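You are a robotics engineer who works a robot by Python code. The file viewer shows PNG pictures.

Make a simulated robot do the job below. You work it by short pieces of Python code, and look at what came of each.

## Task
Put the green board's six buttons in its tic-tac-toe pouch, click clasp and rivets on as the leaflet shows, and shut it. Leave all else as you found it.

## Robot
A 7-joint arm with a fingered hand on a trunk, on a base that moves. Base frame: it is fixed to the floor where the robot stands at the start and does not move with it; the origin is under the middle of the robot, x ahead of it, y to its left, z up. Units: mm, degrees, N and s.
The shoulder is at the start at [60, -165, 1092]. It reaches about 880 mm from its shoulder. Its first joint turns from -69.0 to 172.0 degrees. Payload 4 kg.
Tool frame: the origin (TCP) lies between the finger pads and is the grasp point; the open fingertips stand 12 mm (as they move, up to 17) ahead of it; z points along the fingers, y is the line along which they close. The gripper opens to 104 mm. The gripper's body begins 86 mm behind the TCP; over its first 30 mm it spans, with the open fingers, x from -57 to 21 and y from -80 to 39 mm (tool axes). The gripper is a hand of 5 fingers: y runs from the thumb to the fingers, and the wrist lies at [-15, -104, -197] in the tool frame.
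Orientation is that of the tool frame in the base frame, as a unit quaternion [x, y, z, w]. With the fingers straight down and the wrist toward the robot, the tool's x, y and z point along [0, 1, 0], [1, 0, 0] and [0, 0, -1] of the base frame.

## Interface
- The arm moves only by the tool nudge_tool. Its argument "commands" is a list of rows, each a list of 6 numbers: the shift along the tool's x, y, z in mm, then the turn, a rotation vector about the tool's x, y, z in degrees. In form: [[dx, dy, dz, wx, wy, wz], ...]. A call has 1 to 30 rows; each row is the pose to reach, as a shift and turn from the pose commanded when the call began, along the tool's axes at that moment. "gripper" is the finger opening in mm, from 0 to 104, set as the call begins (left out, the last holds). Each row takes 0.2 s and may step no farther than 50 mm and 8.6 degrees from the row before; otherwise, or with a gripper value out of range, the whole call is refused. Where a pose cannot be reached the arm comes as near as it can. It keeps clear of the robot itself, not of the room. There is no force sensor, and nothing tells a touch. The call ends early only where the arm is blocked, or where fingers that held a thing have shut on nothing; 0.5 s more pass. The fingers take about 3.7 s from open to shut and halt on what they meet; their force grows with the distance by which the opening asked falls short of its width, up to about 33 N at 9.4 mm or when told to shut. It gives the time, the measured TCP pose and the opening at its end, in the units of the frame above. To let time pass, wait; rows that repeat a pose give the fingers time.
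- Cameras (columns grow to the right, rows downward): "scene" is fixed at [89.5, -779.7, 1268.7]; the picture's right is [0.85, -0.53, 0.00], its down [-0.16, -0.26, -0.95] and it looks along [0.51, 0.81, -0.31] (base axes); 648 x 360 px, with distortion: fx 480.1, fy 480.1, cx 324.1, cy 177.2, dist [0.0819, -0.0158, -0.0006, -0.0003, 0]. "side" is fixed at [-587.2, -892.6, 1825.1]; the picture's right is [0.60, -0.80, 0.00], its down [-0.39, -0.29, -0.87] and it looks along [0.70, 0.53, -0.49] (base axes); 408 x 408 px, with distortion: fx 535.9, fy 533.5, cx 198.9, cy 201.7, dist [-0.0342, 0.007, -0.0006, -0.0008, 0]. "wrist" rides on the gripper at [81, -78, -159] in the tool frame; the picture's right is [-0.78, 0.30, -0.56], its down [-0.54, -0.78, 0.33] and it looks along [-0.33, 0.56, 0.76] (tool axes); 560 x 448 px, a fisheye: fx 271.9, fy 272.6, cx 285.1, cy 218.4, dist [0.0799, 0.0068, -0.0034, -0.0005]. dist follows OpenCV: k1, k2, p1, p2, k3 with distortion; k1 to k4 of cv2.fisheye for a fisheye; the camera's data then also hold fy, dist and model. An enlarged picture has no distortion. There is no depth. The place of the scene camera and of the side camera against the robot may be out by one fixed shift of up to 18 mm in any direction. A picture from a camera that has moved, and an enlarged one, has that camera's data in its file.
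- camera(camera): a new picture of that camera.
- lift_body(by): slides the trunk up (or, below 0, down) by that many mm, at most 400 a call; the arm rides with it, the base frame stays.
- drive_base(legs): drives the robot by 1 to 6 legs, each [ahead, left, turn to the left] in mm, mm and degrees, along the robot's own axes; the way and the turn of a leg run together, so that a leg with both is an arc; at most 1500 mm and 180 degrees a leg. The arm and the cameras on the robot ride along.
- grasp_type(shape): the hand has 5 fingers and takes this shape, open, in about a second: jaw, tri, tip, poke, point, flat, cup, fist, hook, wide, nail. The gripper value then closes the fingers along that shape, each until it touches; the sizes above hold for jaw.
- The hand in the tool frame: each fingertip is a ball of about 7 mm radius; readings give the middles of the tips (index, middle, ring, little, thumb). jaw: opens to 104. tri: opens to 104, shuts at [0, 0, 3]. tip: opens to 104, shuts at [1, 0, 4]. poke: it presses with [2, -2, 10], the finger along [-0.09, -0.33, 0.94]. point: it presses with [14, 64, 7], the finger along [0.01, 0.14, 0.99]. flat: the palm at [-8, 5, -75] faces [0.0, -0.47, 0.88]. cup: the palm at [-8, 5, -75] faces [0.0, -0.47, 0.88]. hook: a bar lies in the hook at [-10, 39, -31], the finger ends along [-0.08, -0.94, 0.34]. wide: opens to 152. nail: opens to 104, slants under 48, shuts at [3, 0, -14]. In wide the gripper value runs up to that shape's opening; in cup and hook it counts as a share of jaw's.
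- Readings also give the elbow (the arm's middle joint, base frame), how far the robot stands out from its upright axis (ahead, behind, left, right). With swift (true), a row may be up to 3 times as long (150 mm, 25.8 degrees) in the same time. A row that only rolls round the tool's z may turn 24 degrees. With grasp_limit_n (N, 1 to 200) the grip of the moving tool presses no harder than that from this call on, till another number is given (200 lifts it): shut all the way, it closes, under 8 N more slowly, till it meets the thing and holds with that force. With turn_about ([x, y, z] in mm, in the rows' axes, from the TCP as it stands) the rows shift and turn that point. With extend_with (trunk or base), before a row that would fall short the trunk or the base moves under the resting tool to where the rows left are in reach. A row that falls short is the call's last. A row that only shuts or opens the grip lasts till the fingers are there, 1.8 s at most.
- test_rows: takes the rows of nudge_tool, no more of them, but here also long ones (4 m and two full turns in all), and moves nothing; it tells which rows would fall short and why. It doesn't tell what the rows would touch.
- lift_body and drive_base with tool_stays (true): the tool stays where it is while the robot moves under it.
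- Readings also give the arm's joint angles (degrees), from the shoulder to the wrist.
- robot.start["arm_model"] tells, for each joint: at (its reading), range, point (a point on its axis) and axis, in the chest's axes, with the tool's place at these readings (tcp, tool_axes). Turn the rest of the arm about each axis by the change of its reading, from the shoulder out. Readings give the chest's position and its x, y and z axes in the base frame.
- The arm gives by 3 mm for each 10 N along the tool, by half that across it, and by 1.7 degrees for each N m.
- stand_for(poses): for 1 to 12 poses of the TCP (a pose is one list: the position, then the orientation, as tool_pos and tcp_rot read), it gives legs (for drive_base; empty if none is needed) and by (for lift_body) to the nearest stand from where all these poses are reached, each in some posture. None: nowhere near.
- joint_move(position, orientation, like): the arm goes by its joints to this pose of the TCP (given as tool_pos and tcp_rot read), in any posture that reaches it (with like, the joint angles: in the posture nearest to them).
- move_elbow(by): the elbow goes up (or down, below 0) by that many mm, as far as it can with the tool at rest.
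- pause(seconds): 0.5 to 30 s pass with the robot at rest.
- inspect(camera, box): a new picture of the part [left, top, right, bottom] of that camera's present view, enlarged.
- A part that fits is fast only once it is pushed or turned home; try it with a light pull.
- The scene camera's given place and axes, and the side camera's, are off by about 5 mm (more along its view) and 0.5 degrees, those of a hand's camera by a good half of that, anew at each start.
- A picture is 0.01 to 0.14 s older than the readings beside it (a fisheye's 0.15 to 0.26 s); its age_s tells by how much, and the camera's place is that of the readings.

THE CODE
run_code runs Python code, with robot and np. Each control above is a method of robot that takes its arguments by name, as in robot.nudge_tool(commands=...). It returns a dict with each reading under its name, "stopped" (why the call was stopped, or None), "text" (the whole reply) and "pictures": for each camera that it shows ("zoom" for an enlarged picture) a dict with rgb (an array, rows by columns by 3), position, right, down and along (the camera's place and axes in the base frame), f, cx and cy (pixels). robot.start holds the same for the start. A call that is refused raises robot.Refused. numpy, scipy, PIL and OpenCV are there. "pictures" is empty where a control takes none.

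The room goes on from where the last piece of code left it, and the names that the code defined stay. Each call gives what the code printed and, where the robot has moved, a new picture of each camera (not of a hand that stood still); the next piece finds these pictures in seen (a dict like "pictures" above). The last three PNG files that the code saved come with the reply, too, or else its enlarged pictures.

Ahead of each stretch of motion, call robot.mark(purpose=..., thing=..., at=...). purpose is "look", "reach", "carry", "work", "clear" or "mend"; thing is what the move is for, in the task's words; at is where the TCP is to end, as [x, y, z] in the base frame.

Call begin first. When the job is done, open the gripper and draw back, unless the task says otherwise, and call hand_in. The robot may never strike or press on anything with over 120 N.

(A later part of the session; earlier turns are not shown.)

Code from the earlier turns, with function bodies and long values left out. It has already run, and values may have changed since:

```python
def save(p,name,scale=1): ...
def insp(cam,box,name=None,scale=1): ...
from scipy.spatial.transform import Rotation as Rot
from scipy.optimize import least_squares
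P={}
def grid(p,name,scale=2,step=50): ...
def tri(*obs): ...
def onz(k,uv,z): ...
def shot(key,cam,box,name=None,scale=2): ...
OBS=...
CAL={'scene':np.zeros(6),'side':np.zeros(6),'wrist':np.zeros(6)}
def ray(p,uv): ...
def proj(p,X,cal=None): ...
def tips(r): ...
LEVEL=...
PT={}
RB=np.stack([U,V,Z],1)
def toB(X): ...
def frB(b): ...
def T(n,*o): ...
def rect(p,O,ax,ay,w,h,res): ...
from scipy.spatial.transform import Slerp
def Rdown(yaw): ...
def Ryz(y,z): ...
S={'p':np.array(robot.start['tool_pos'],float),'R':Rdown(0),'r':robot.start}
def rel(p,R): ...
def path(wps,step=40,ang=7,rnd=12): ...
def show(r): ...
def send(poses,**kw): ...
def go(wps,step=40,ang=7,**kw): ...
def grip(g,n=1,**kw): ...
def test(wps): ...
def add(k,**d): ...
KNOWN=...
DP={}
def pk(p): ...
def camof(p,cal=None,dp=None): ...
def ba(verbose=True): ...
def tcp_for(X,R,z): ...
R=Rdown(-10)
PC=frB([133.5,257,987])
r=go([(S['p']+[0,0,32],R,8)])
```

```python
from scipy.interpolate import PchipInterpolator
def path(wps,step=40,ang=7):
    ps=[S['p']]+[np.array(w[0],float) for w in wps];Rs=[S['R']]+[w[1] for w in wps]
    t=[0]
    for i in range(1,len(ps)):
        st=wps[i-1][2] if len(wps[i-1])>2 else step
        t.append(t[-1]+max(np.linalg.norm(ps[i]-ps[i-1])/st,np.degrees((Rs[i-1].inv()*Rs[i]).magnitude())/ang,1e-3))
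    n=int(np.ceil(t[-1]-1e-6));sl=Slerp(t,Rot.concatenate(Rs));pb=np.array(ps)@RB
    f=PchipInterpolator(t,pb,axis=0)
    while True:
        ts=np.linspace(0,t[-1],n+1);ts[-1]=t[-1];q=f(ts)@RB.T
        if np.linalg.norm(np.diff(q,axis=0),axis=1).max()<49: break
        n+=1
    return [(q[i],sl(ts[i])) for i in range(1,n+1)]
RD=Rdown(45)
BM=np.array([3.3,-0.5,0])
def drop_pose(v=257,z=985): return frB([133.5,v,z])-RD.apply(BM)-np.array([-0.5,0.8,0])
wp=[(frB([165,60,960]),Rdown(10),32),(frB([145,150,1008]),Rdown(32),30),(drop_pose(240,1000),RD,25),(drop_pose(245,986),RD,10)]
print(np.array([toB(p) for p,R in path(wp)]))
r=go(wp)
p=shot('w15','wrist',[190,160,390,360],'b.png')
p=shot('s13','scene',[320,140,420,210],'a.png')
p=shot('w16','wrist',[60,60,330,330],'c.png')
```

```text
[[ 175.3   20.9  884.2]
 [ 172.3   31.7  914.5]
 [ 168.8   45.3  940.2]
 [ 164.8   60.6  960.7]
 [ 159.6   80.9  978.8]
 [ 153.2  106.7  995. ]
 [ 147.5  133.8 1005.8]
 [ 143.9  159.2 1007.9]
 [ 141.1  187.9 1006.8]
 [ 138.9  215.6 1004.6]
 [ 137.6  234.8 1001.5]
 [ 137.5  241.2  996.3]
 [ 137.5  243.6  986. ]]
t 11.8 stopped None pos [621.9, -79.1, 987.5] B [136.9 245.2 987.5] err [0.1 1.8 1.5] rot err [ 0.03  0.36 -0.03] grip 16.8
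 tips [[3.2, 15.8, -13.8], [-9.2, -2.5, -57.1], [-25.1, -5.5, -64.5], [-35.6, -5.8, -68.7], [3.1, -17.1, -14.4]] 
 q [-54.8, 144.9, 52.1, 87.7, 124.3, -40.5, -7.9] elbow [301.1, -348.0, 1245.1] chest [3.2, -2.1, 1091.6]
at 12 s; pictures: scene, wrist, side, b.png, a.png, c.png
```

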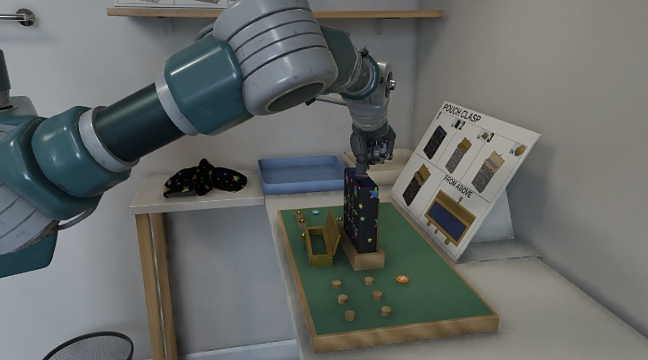

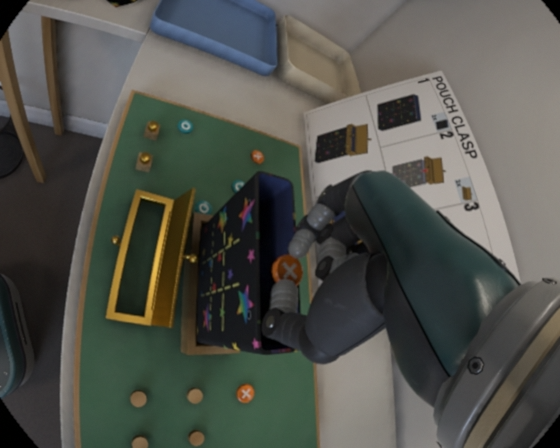

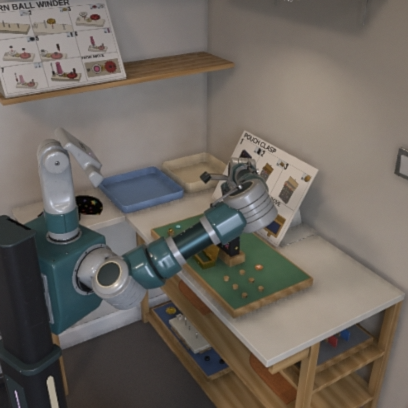

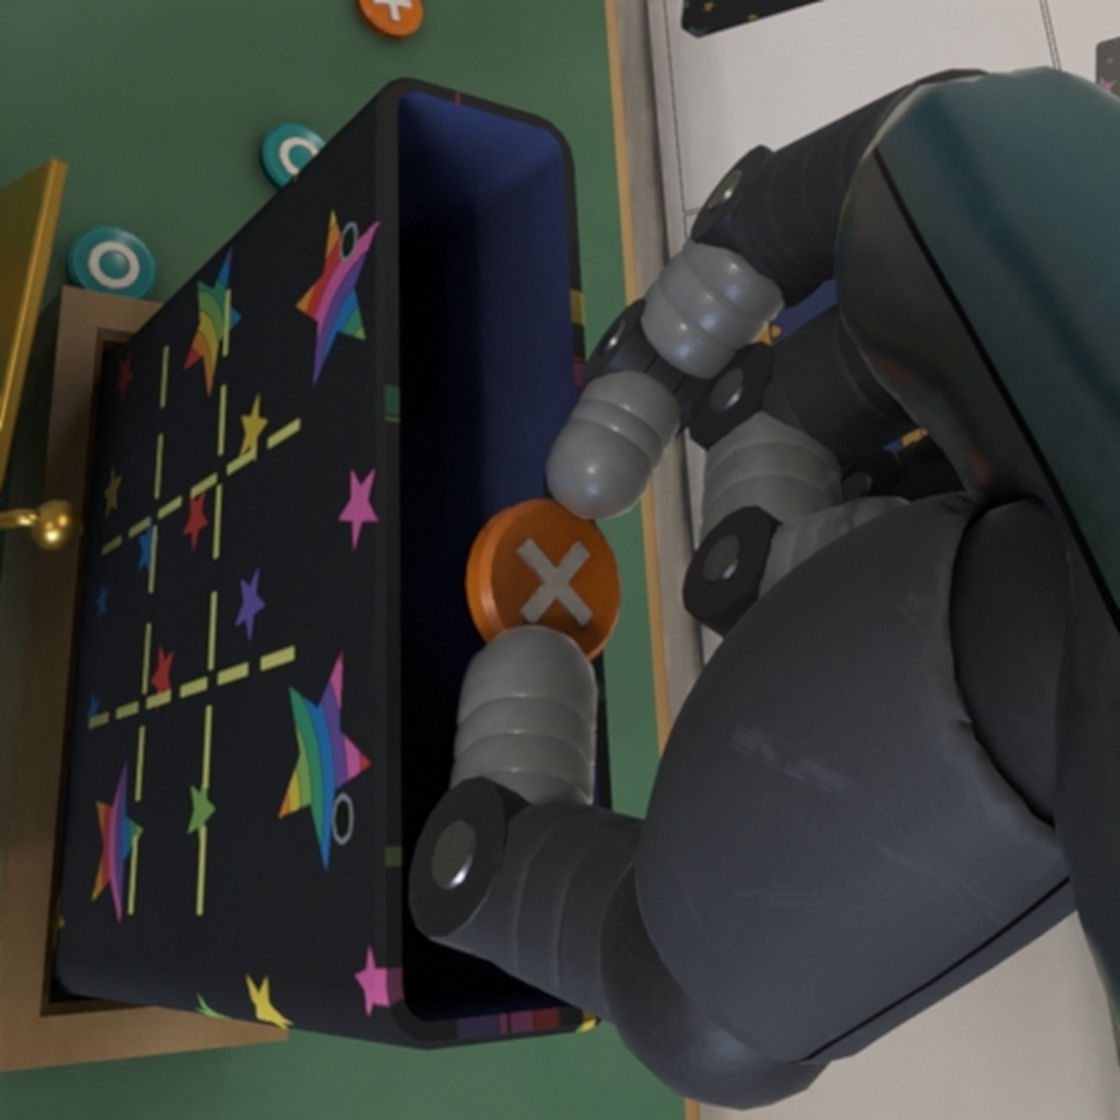

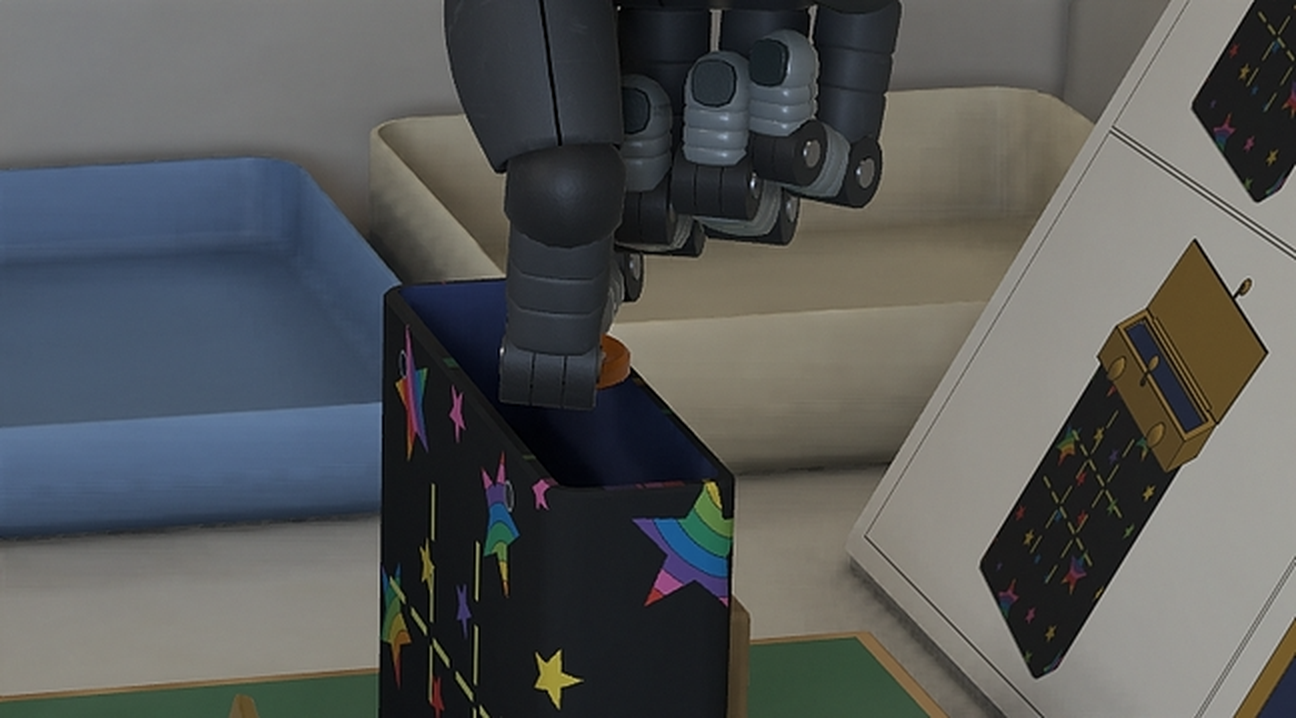

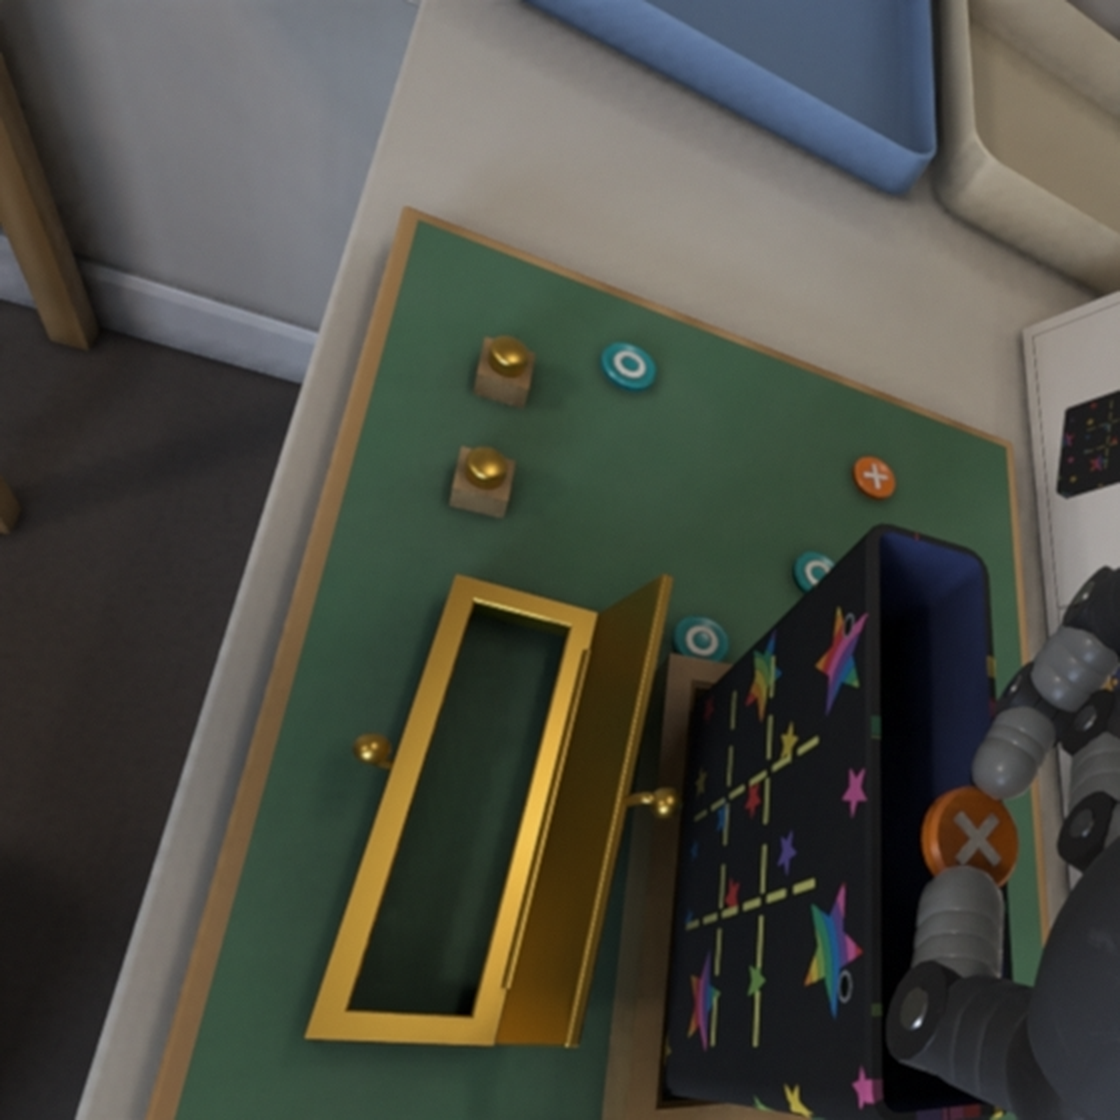

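```python
add('w15',H1=(349,241),H2=(343,818),stP=(359,508),ballL=(57,524))
add('w16',G3=(417,220),O1=(629,363),ballF=(371,748),cFL=(456,575),ciFL=(474,598),ciBL=(571,626),ciFR=(346,1011),ciBR=(474,1016),X3=(876,475))
add('d1',X3=(925,375))
ba()
print('O3',toB(onz('w15',(113,263),833)),'O2',toB(onz('w15',(300,155),833)))
print('held',toB(onz('w15',(556,583),987.5+11.7)))
for uv in [(400,92),(562,140),(404,1016),(378,600),(401,600),(568,300),(583,300),(500,1042),(500,1013),(480,97),(480,110)]: print(uv,toB(onz('w15',uv,987)))
p=shot('w17','wrist',[120,105,220,225],'a.png')
p=shot('w18','wrist',[95,180,235,335],'b.png')
p=shot('d11','side',[185,225,255,285],'c.png',3)
```

```text
cost 59.42161901743961 {'scene': array([-1.29, -6.79, -3.94, -0.26,  0.17,  0.17]), 'side': array([-1.47, -6.48, -2.92,  0.02, -0.31, -0.22]), 'wrist': array([ 0.01, -3.  ,  6.25,  0.09, -0.36, -0.13])} [array([-0.13,  0.02,  0.36,  0.07,  0.01, -0.03]), array([-0.55, -0.18,  0.61,  0.02, -0.04,  0.02]), array([ 0.78,  0.08, -1.09, -0.09, -0.01, -0.01])]
A1 [ 507.1 -157.2  836.8] [ 58.1 131.  836.8] [0.1, 0.1]
A2 [ 490.2 -201.7  836.8] [ 58.3  83.4 836.8] [0.2, 0.1, 0.1, 0.0]
A3 [ 473.1 -246.1  836.8] [ 58.4  35.8 836.8] [0.2, 0.2, 0.1, 0.1]
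B1 [ 563.1 -178.5  836.9] [118.  131.3 836.9] [0.0, 0.3, 0.1, 0.1]
B2 [ 546.1 -223.1  836.8] [118.2  83.6 836.8] [0.2, 0.3, 0.2, 0.1]
B3 [ 528.8 -267.7  836.8] [118.2  35.8 836.8] [0.2, 0.3, 0.1, 0.1]
X1 [ 619.7 -204.4  833. ] [180.1 127.6 833. ] [0.0, 0.1, 0.0, 0.0]
X2 [ 575.5 -306.2  833.1] [175.6  16.7 833.1] [0.0, 0.3, 0.1, 0.3]
G1 [ 407.  -255.9  828.4] [  0.3   2.8 828.4] [0.4, 0.2, 0.2]
G2 [ 674.2 -358.6  828.4] [286.6   3.4 828.4] [0.0, 0.2, 0.2]
G3 [588.3 215.7 828.4] [ -0.8 508.  828.4] [0.6, 0.8, 0.3]
O1 [652.4 151.8 833. ] [ 82.  471.6 833. ] [0.2, 0.1, 0.1, 0.1]
ballF [531.9   0.6 860.4] [ 24.3 287.1 860.4] [0.1, 0.3, 0.2, 0.1]
ballL [594.5 -41.  896. ] [ 97.6 270.9 896. ] [0.1, 0.3, 0.2, 0.1]
cFL [565.8  55.7 849. ] [ 36.  350.7 849. ] [0.1, 0.1, 0.1, 0.0]
ciFL [569.1  46.8 848.9] [ 42.3 343.6 848.9] [0.6, 0.8, 0.2, 0.3]
ciBL [596.3  33.  849.1] [ 72.6 340.5 849.1] [0.1, 0.3, 0.5, 0.3]
ciFR [513.6 -66.1 849. ] [ 31.3 218.3 849. ] [0.1, 0.0, 0.1]
ciBR [540.5 -79.1 848.9] [ 61.1 215.8 848.9] [0.3, 0.4, 0.6]
H1 [619.7 -23.  978.8] [114.7 296.8 978.8] [0.4, 0.5, 0.2, 0.2]
H2 [591.1 -97.4 978.6] [114.8 217.  978.6] [0.1, 0.2, 0.1, 0.2]
stYl [ 601.1 -129.3  883.3] [135.7 190.9 883.3] [0.1, 0.2, 0.1]
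stG [ 587.4 -123.   927.4] [120.6 191.9 927.4] [0.0, 0.0]
stYu [ 586.1 -119.8  951.5] [118.2 194.4 951.5] [0.1, 0.1]
stP [605.3 -61.2 982.1] [115.  255.9 982.1] [0.3, 0.1, 0.3, 0.2]
hFR [ 567.8 -128.5  858.4] [104.3 179.6 858.4] [0.0, 0.1, 0.1]
hBR [ 621.4 -149.5  858.7] [161.9 179.4 858.7] [0.2, 0.2, 0.3, 0.3]
hFRb [ 567.9 -128.8  828.5] [104.5 179.4 828.5] [0.1, 0.2, 0.2]
X3 [757.   95.6 832.3] [199.9 456.9 832.3] [0.2, 0.2]
O3 [121.6 352.2 833. ] O2 [170.4 395.3 833. ]
held [134.4 244.1 999.2]
(400, 92) [118.7 318.5 987. ]
(562, 140) [148.1 318.4 987. ]
(404, 1016) [118.6 195.1 987. ]
(378, 600) [115.1 242.8 987. ]
(401, 600) [118.5 243.  987. ]
(568, 300) [147.5 290.5 987. ]
(583, 300) [150.4 291.  987. ]
(500, 1042) [131.6 191.2 987. ]
(500, 1013) [131.7 194.3 987. ]
(480, 97) [132.8 321.8 987. ]
(480, 110) [132.7 319.5 987. ]
at 12 s; pictures: a.png, b.png, c.png
```

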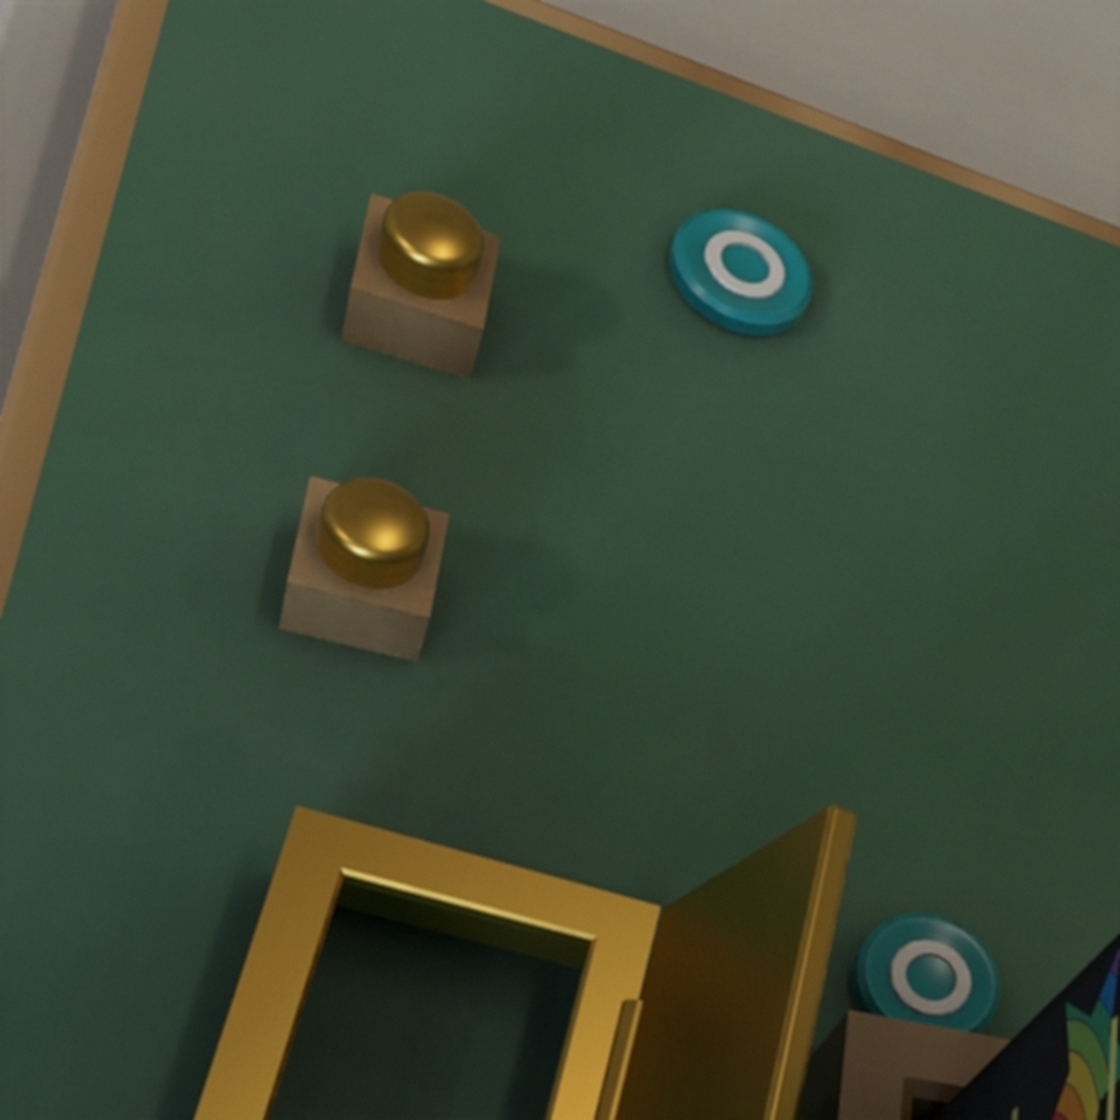

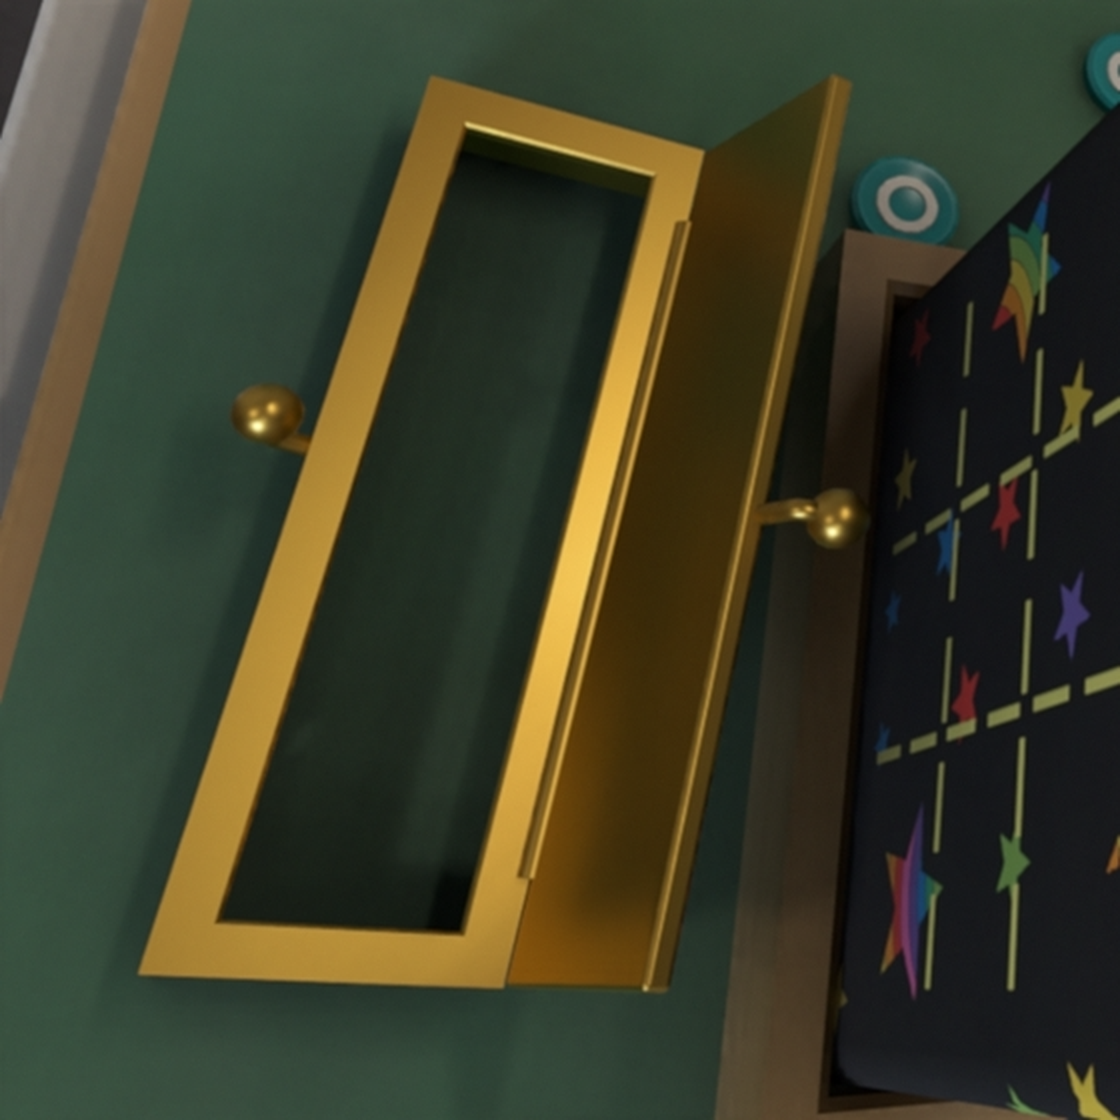

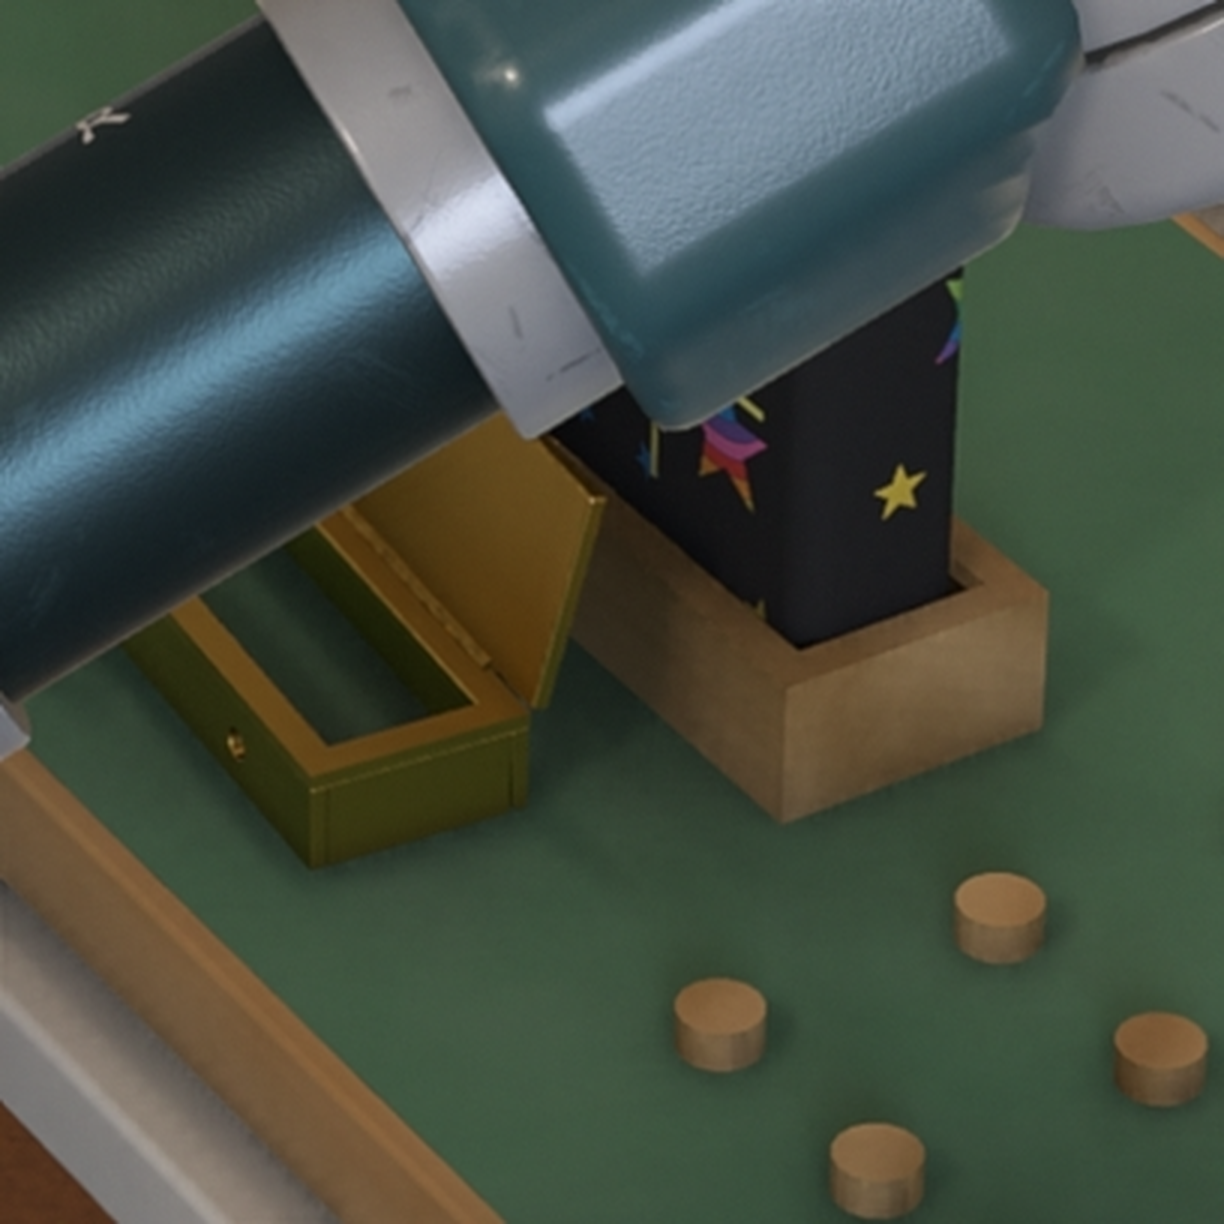

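```python
r=grip(33,1)
```

```text
t 13.3 stopped None pos [621.8, -79.3, 987.8] B [136.9 245.  987.8] err [0.  1.6 1.8] rot err [ 0.09  0.21 -0.18] grip 32.3
 tips [[1.8, 24.1, -13.7], [-8.5, -3.5, -47.1], [-24.6, -5.7, -58.0], [-36.9, -8.1, -64.1], [2.1, -24.8, -14.9]] 
 q [-54.8, 144.9, 52.0, 87.7, 124.3, -40.5, -7.9] elbow [301.1, -348.0, 1245.1] chest [3.1, -2.1, 1091.6]
at 13 s; pictures: scene, wrist, side
```

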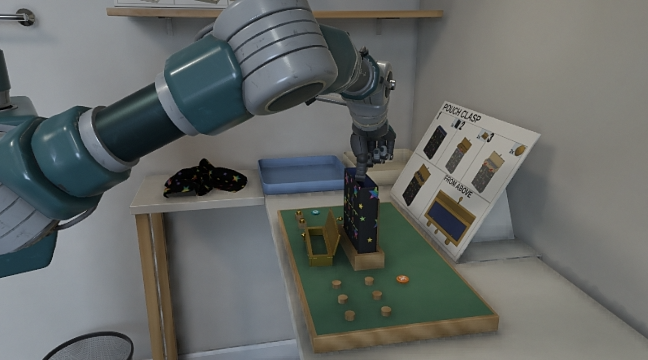

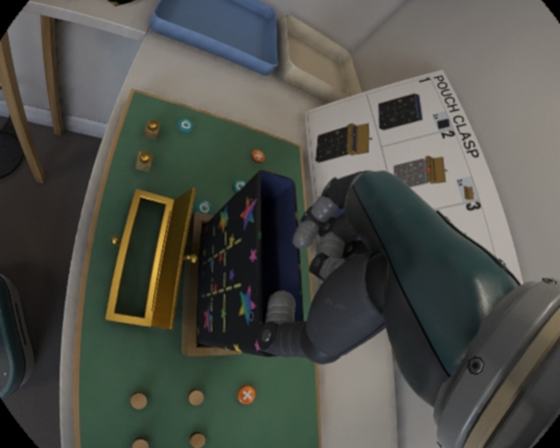

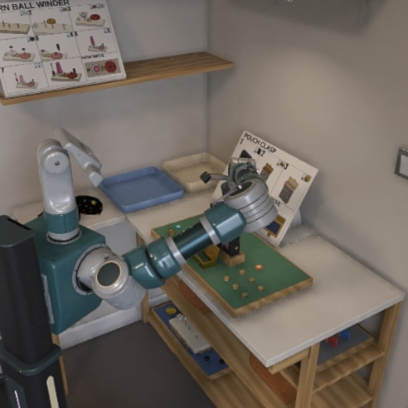

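```python
p=shot('s14','scene',[270,20,450,190]);P['s14']['r']=r
p=shot('d12','side',[185,150,295,260],None,3);P['d12']['r']=r
off=np.array([-0.5,1.2,0])
R=Rdown(20);g=tcp_for(PT['X1'],R,818.5)-off
robot.mark(purpose='reach',thing='second orange button',at=[float(x) for x in g])
wp=[(frB([142,205,1002]),Rdown(40),25),(frB([172,135,985]),Rdown(27),30),(g+[0,0,90],R,32),(g+[0,0,22],R,22)]
print(np.array([toB(p) for p,R_ in path(wp)]))
r=go(wp)
p=shot('w19','wrist',[225,200,345,320],'c.png',1)
p=shot('s15','scene',[300,130,470,300],'a.png');P['s15']['r']=r
p=shot('d13','side',[190,185,310,305],'b.png',3);P['d13']['r']=r
print(proj('w19',PT['X1']))
```

```text
[[ 139.3  221.7  998.7]
 [ 143.7  197.4 1001.7]
 [ 155.7  165.5  997.3]
 [ 168.9  139.4  988.8]
 [ 176.   131.   971.9]
 [ 181.3  126.4  936.5]
 [ 183.   125.1  904.6]
 [ 183.   125.1  880.4]
 [ 183.   125.1  858.8]
 [ 183.   125.1  840.5]]
t 15.8 stopped None pos [622.1, -206.1, 843.4] B [183.  126.9 843.4] err [0.6 1.7 2.9] rot err [ 0.07  0.09 -0.05] grip 32.3
 tips [[1.8, 24.1, -13.7], [-8.5, -3.5, -47.1], [-24.9, -6.5, -54.6], [-36.8, -8.3, -61.7], [2.1, -24.8, -14.9]] 
 q [-56.0, 140.6, 27.8, 95.0, 95.5, -17.7, 31.1] elbow [296.6, -373.7, 1229.4] chest [3.2, -2.4, 1091.8]
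[228.83208269 349.44485234]
at 16 s; pictures: scene, wrist, side, c.png, a.png, b.png
```

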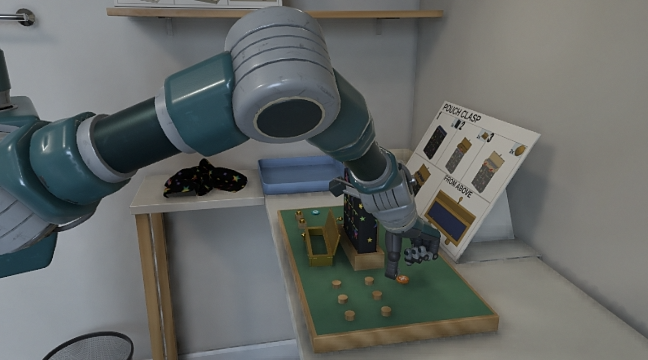

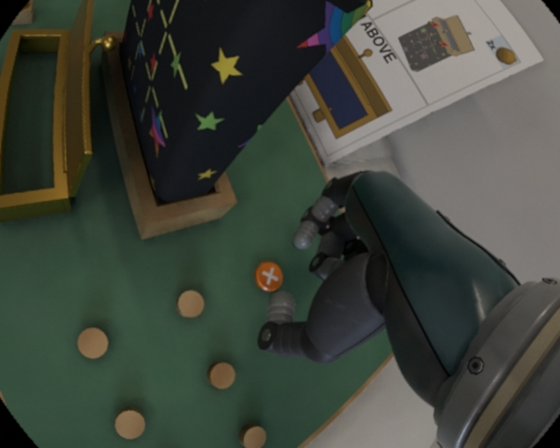

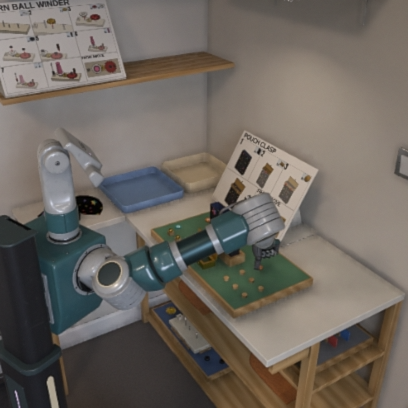

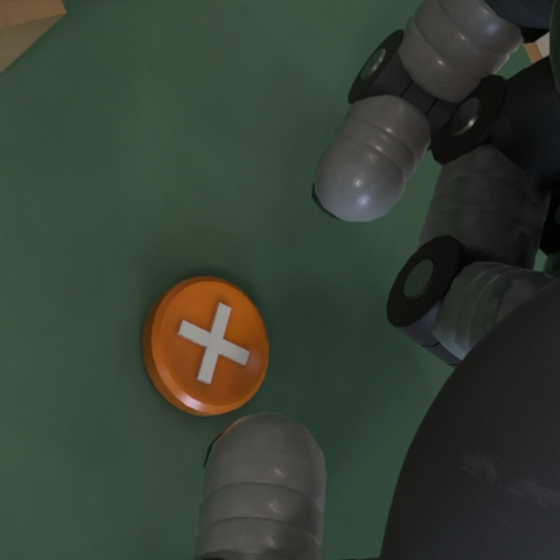

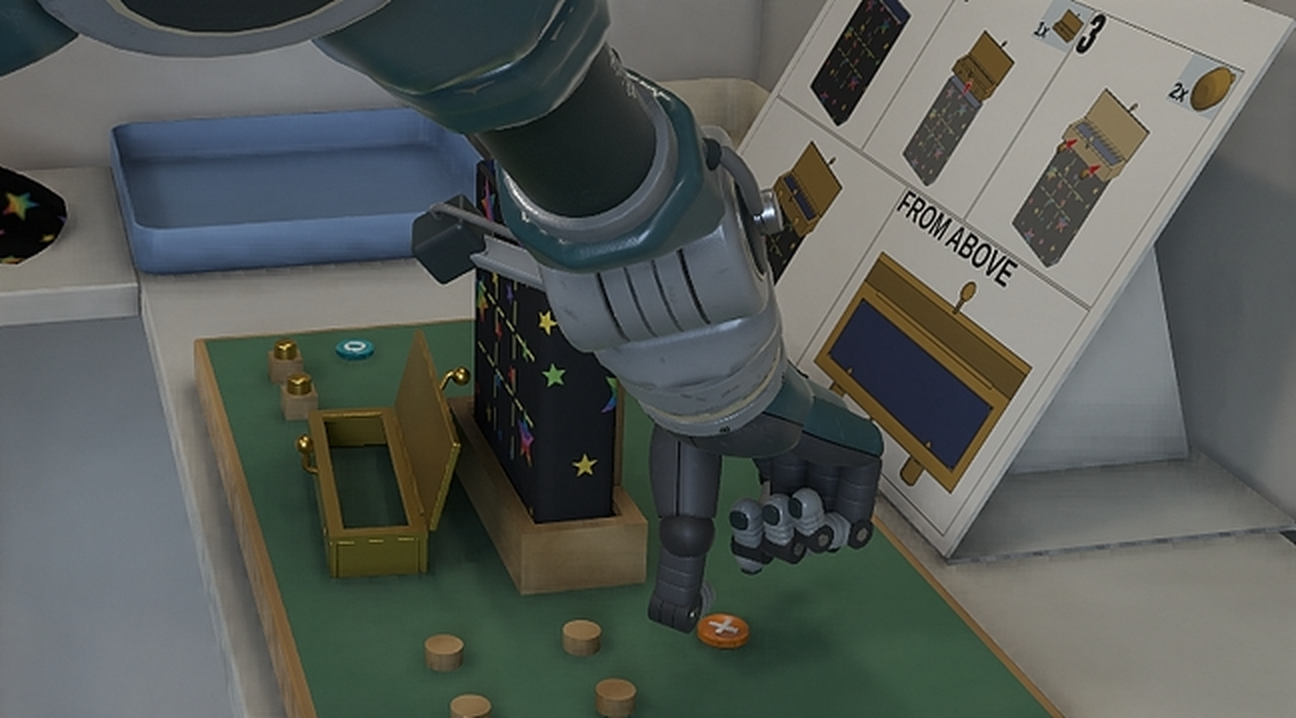

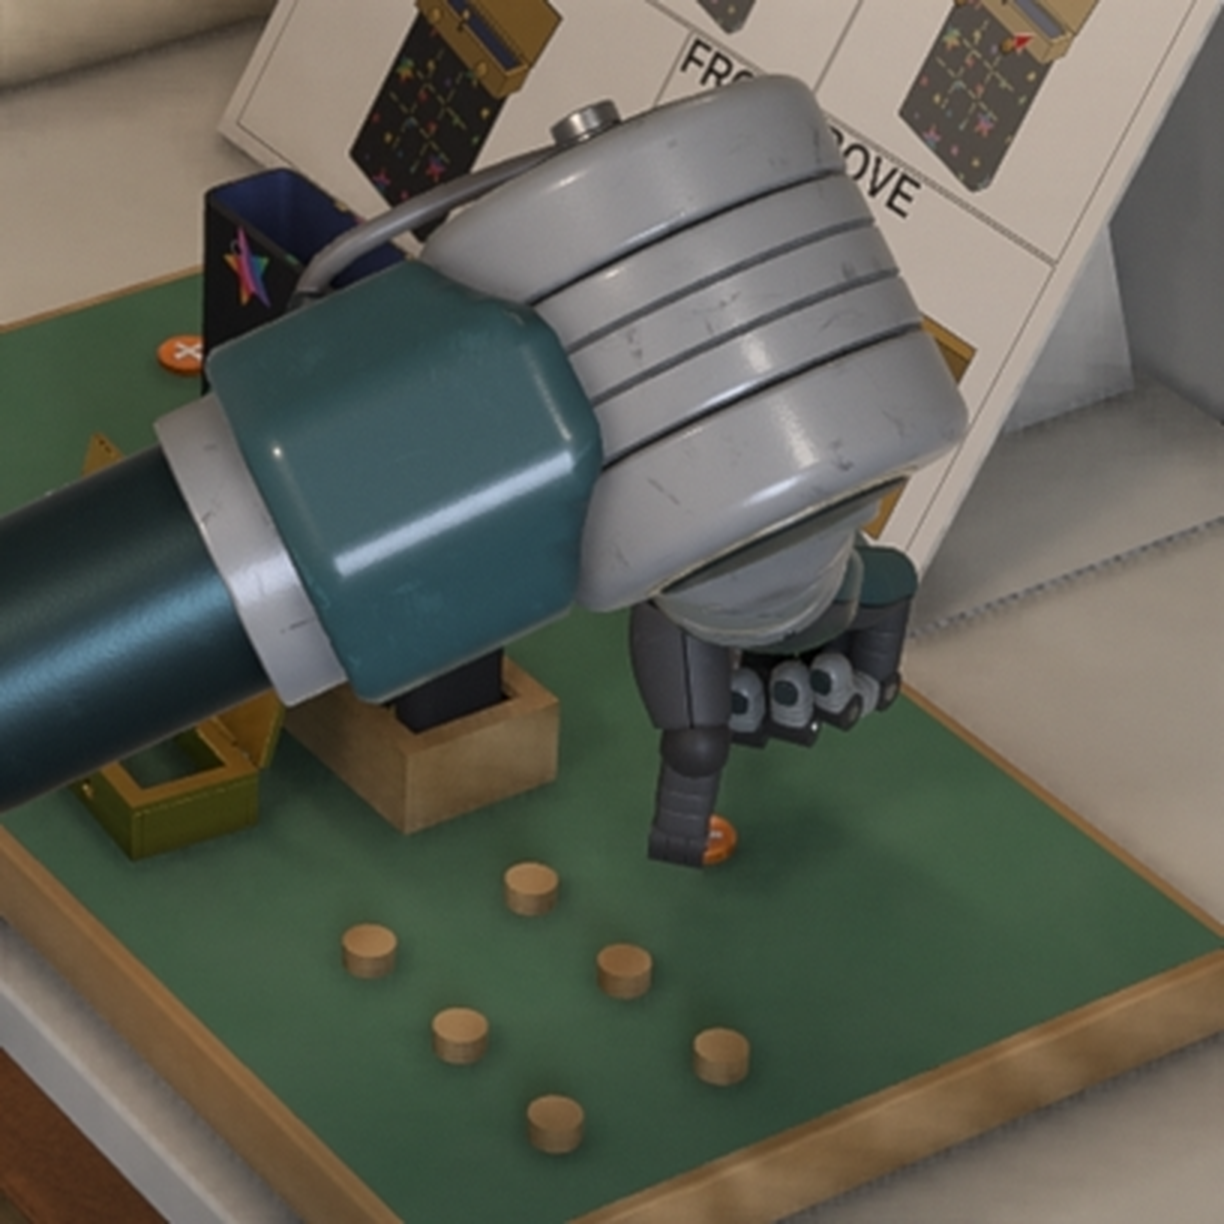

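```python
rr=robot.camera(camera='wrist');print(rr['text'])
p=shot('w20','wrist',[70,160,300,440],'a.png')
print(P['w19']['position'],p['position'])
k='w20';print({n:proj(k,PT[n]).round().tolist() for n in PT if (proj(k,PT[n])>0).all() and (proj(k,PT[n])<1120).all()})
print(onz('w19',(214,343),833),PT['X1'])
p=shot('s16','scene',[370,240,450,295],'b.png');print(proj('s16',tips(r)))
```

```text
taken
[ 519.9 -156.2 1002.4] [ 519.9 -156.2 1002.4]
{'A1': [330.0, 639.0], 'A2': [428.0, 969.0], 'B1': [717.0, 456.0], 'B2': [804.0, 693.0], 'B3': [898.0, 951.0], 'X1': [953.0, 361.0], 'ciBR': [188.0, 89.0], 'stYl': [770.0, 69.0], 'hFR': [579.0, 217.0], 'hBR': [860.0, 152.0], 'hFRb': [560.0, 263.0]}
[ 618.39550542 -201.85077492  833.        ] [ 619.71029787 -204.41221854  832.95487476]
[[656.55654567 275.0947747 ]
 [641.17806848 151.5996109 ]
 [744.42303017 143.14731275]
 [823.68833003 124.30898812]
 [481.7372645  403.22582404]]
at 16 s; pictures: a.png, b.png
```

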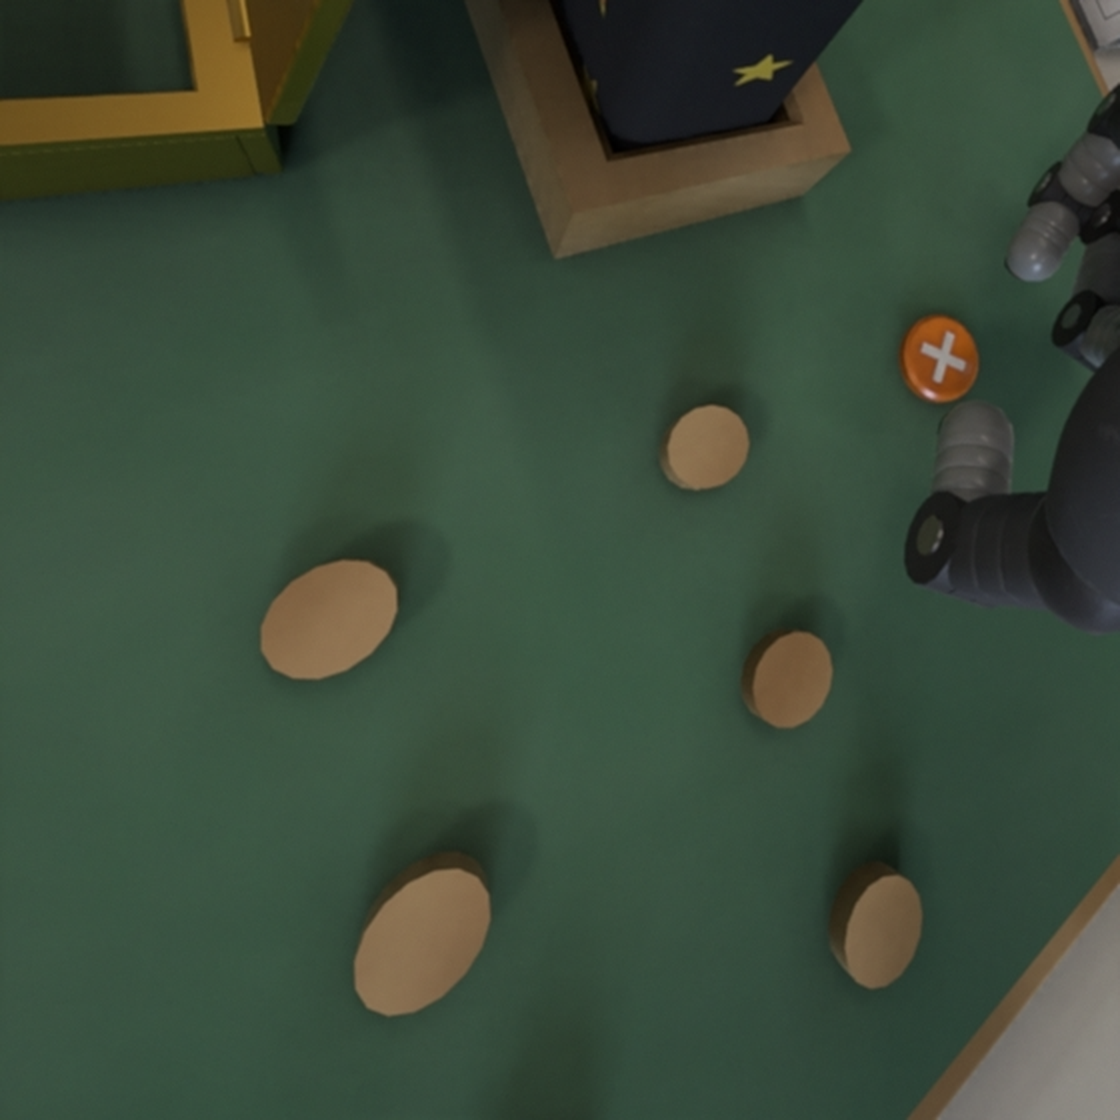

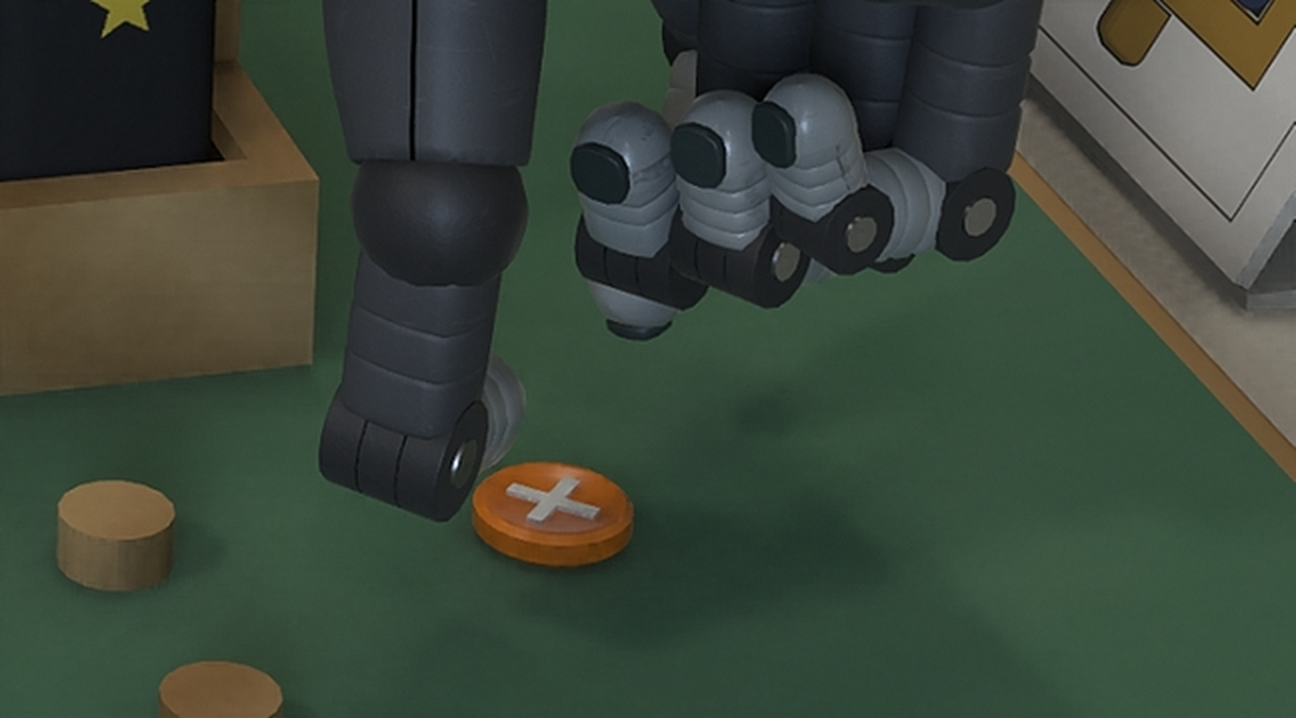

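```python
import inspect as _i
add('w20',A1=(330,619),A2=(423,941),B1=(709,447),B2=(793,679),B3=(883,931),X1=(944,358),ciBR=(194,91),stYl=(763,70),hFR=(573,213),hBR=(851,151),hFRb=(556,259))
T2=tips(r)
KNOWN+=[('s16',(628,152),T2[1],1.5),('s16',(730,141),T2[2],1.5),('s16',(808,124),T2[3],1.5)]
SIGP=1.0
def ba(verbose=True):
    names=[n for n in OBS if len(OBS[n])>1]
    used=sorted({k for n in names for k,_ in OBS[n]}|{k[0] for k in KNOWN})
    pks=sorted({pk(P[k]) for k in used if P[k]['cam']=='wrist'});m=18+6*len(pks)
    X0=[tri(*OBS[n])[0] for n in names]
    x0=np.concatenate([CAL['scene'],CAL['side'],CAL['wrist']]+[DP.get(k,np.zeros(6)) for k in pks]+X0)
    def loc(k,uv):
        p=P[k];s=p['scale'];d=np.array([((uv[0]+.5)/s-.5-p['cx'])/p['f'],((uv[1]+.5)/s-.5-p['cy'])/p['f'],1]);return d/np.linalg.norm(d)
    ci=np.array([used.index(k) for n in names for k,_ in OBS[n]]+[used.index(k[0]) for k in KNOWN])
    pi=np.array([i for i,n in enumerate(names) for _ in OBS[n]])
    D=np.array([loc(k,uv) for n in names for k,uv in OBS[n]]+[loc(k[0],k[1]) for k in KNOWN])
    sg=np.array([0.25]*len(pi)+[0.6 for k in KNOWN])
    def f(x):
        cal={'scene':x[:6],'side':x[6:12],'wrist':x[12:18]};dd=x[18:m].reshape(-1,6);dp=dict(zip(pks,dd))
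        cams=[camof(P[k],cal,dp) for k in used];O=np.array([c[0] for c in cams])[ci];M=np.array([c[1] for c in cams])[ci]
        X=x[m:].reshape(-1,3)
        KX=np.array([truept(WOF[k[0]],k[2],dp) for k in KNOWN])
        r=[x[:3]/10,x[3:6]/0.4,x[6:9]/10,x[9:12]/0.4,x[12:15]/3,x[15:18]/0.25,(dd[:,:3]/SIGP).ravel(),(dd[:,3:]/0.15).ravel()]
        r.append((np.cross(np.einsum('nij,nj->ni',M,D),np.vstack([X[pi],KX])-O)/sg[:,None]).ravel())
        for L in LEVEL:
            z=np.array([X[names.index(n)][2] for n in L]); r.append((z-z.mean())/0.2)
        return np.concatenate(r)
    s=least_squares(f,x0,loss='soft_l1',f_scale=2);x=s.x
    CAL.update({'scene':x[:6],'side':x[6:12],'wrist':x[12:18]});DP.update(dict(zip(pks,x[18:m].reshape(-1,6))))
    PT.update(dict(zip(names,x[m:].reshape(-1,3))))
    print('cost',s.cost,{k:v.round(2) for k,v in CAL.items()},[v.round(2) for v in DP.values()])
    if verbose:
        for n in names: print(n,PT[n].round(1),toB(PT[n]),tri(*OBS[n])[1])
def truept(wk,X,dp=None):
    p=P[wk];d=(DP if dp is None else dp).get(pk(p),np.zeros(6));M=np.stack([p['right'],p['down'],p['along']],1)
    return X+M@d[:3]+np.cross(M@np.radians(d[3:]),X-p['position'])
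WOF={'s1':'w1','s3':'w1','d2':'w1','w10':'w10','s10':'w10','d10':'w10','s16':'w20'}
ba()
for wk,X in [('w1',robot.start['tool_pos']),('w10',[573.6,-307.8,854.7]),('w15',[621.9,-79.1,987.5]),('w20',r['tool_pos'])]: print(wk,(truept(wk,np.array(X))-X).round(1))
```

```text
cost 93.78539137560324 {'scene': array([-1.88, -6.93, -6.27, -0.29,  0.22,  0.19]), 'side': array([-5.14, -7.8 , -7.51, -0.03, -0.19, -0.21]), 'wrist': array([ 0.64, -4.33,  5.92, -0.1 , -0.38, -0.2 ])} [array([-0.7 ,  0.17,  0.07,  0.11,  0.03,  0.01]), array([-1.94, -0.21,  2.01, -0.  , -0.05, -0.01]), array([ 0.57, -0.43, -0.65, -0.13,  0.02,  0.02]), array([ 1.43,  0.73, -1.14,  0.04, -0.04, -0.1 ])]
A1 [ 508.2 -156.2  835.1] [ 58.7 132.3 835.1] [0.1, 0.2, 0.1]
A2 [ 491.  -200.9  835.2] [ 58.8  84.3 835.2] [0.2, 0.1, 0.1, 0.1, 0.2]
A3 [ 473.8 -245.6  835.2] [ 58.9  36.5 835.2] [0.2, 0.1, 0.1, 0.1]
B1 [ 564.2 -177.8  835.2] [118.7 132.4 835.2] [0.1, 0.3, 0.1, 0.1, 0.1]
B2 [ 547.1 -222.5  835.1] [118.9  84.5 835.1] [0.2, 0.3, 0.2, 0.1, 0.1]
B3 [ 529.7 -267.3  835.2] [118.9  36.5 835.2] [0.3, 0.3, 0.1, 0.0, 0.2]
X1 [ 620.7 -204.1  831.5] [180.9 128.3 831.5] [0.1, 0.1, 0.2, 0.1, 0.2]
X2 [ 576.5 -306.1  831.5] [176.5  17.2 831.5] [0.0, 0.3, 0.1, 0.3]
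G1 [ 407.3 -255.4  826.9] [  0.4   3.4 826.9] [0.5, 0.3, 0.2]
G2 [ 675.5 -358.9  826.8] [287.9   3.6 826.8] [0.0, 0.2, 0.2]
G3 [589.4 217.2 826.9] [ -0.2 509.8 826.9] [0.7, 0.9, 0.3]
O1 [653.6 153.  831.5] [ 82.8 473.2 831.5] [0.2, 0.1, 0.3, 0.0]
ballF [532.6   1.6 859.3] [ 24.6 288.3 859.3] [0.1, 0.3, 0.3, 0.1]
ballL [595.5 -40.2 894.9] [ 98.3 272.  894.9] [0.1, 0.3, 0.2, 0.1]
cFL [566.7  56.7 847.8] [ 36.5 352.  847.8] [0.1, 0.1, 0.1, 0.1]
ciFL [570.   47.8 847.7] [ 42.7 344.8 847.7] [0.5, 0.9, 0.2, 0.3]
ciBL [597.3  33.9 847.9] [ 73.2 341.7 847.9] [0.1, 0.3, 0.5, 0.3]
ciFR [514.1 -65.5 847.8] [ 31.5 219.1 847.8] [0.1, 0.2, 0.1]
ciBR [541.2 -78.7 847.7] [ 61.6 216.5 847.7] [0.3, 0.4, 0.5, 0.3]
H1 [621.2 -21.8 977.8] [115.6 298.4 977.8] [0.3, 0.5, 0.2, 0.1]
H2 [592.2 -96.7 977.8] [115.6 218.1 977.8] [0.2, 0.1, 0.1, 0.0]
stYl [ 602.2 -128.8  882.2] [136.5 191.7 882.2] [0.1, 0.2, 0.1, 0.1]
stG [ 588.6 -122.2  926.3] [121.4 193.  926.3] [0.0, 0.0]
stYu [ 587.2 -119.   950.5] [119.  195.5 950.5] [0.1, 0.1]
stP [606.6 -60.2 981.2] [115.8 257.4 981.2] [0.2, 0.1, 0.3, 0.1]
hFR [ 568.8 -127.7  857. ] [104.9 180.7 857. ] [0.0, 0.1, 0.2, 0.1]
hBR [ 622.5 -148.9  857.2] [162.7 180.4 857.2] [0.3, 0.2, 0.3, 0.3, 0.2]
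hFRb [ 568.9 -128.1  827. ] [105.2 180.4 827. ] [0.1, 0.2, 0.2, 0.1]
X3 [758.6  96.4 830.9] [201.2 458.2 830.9] [0.2, 0.2]
w1 [ 0.   0.5 -0.4]
w10 [ 0.8  1.  -2.6]
w15 [ 0.  -0.3  0.9]
w20 [-0.3 -1.2  1.4]
at 16 s; pictures: none, as the robot has not moved
```

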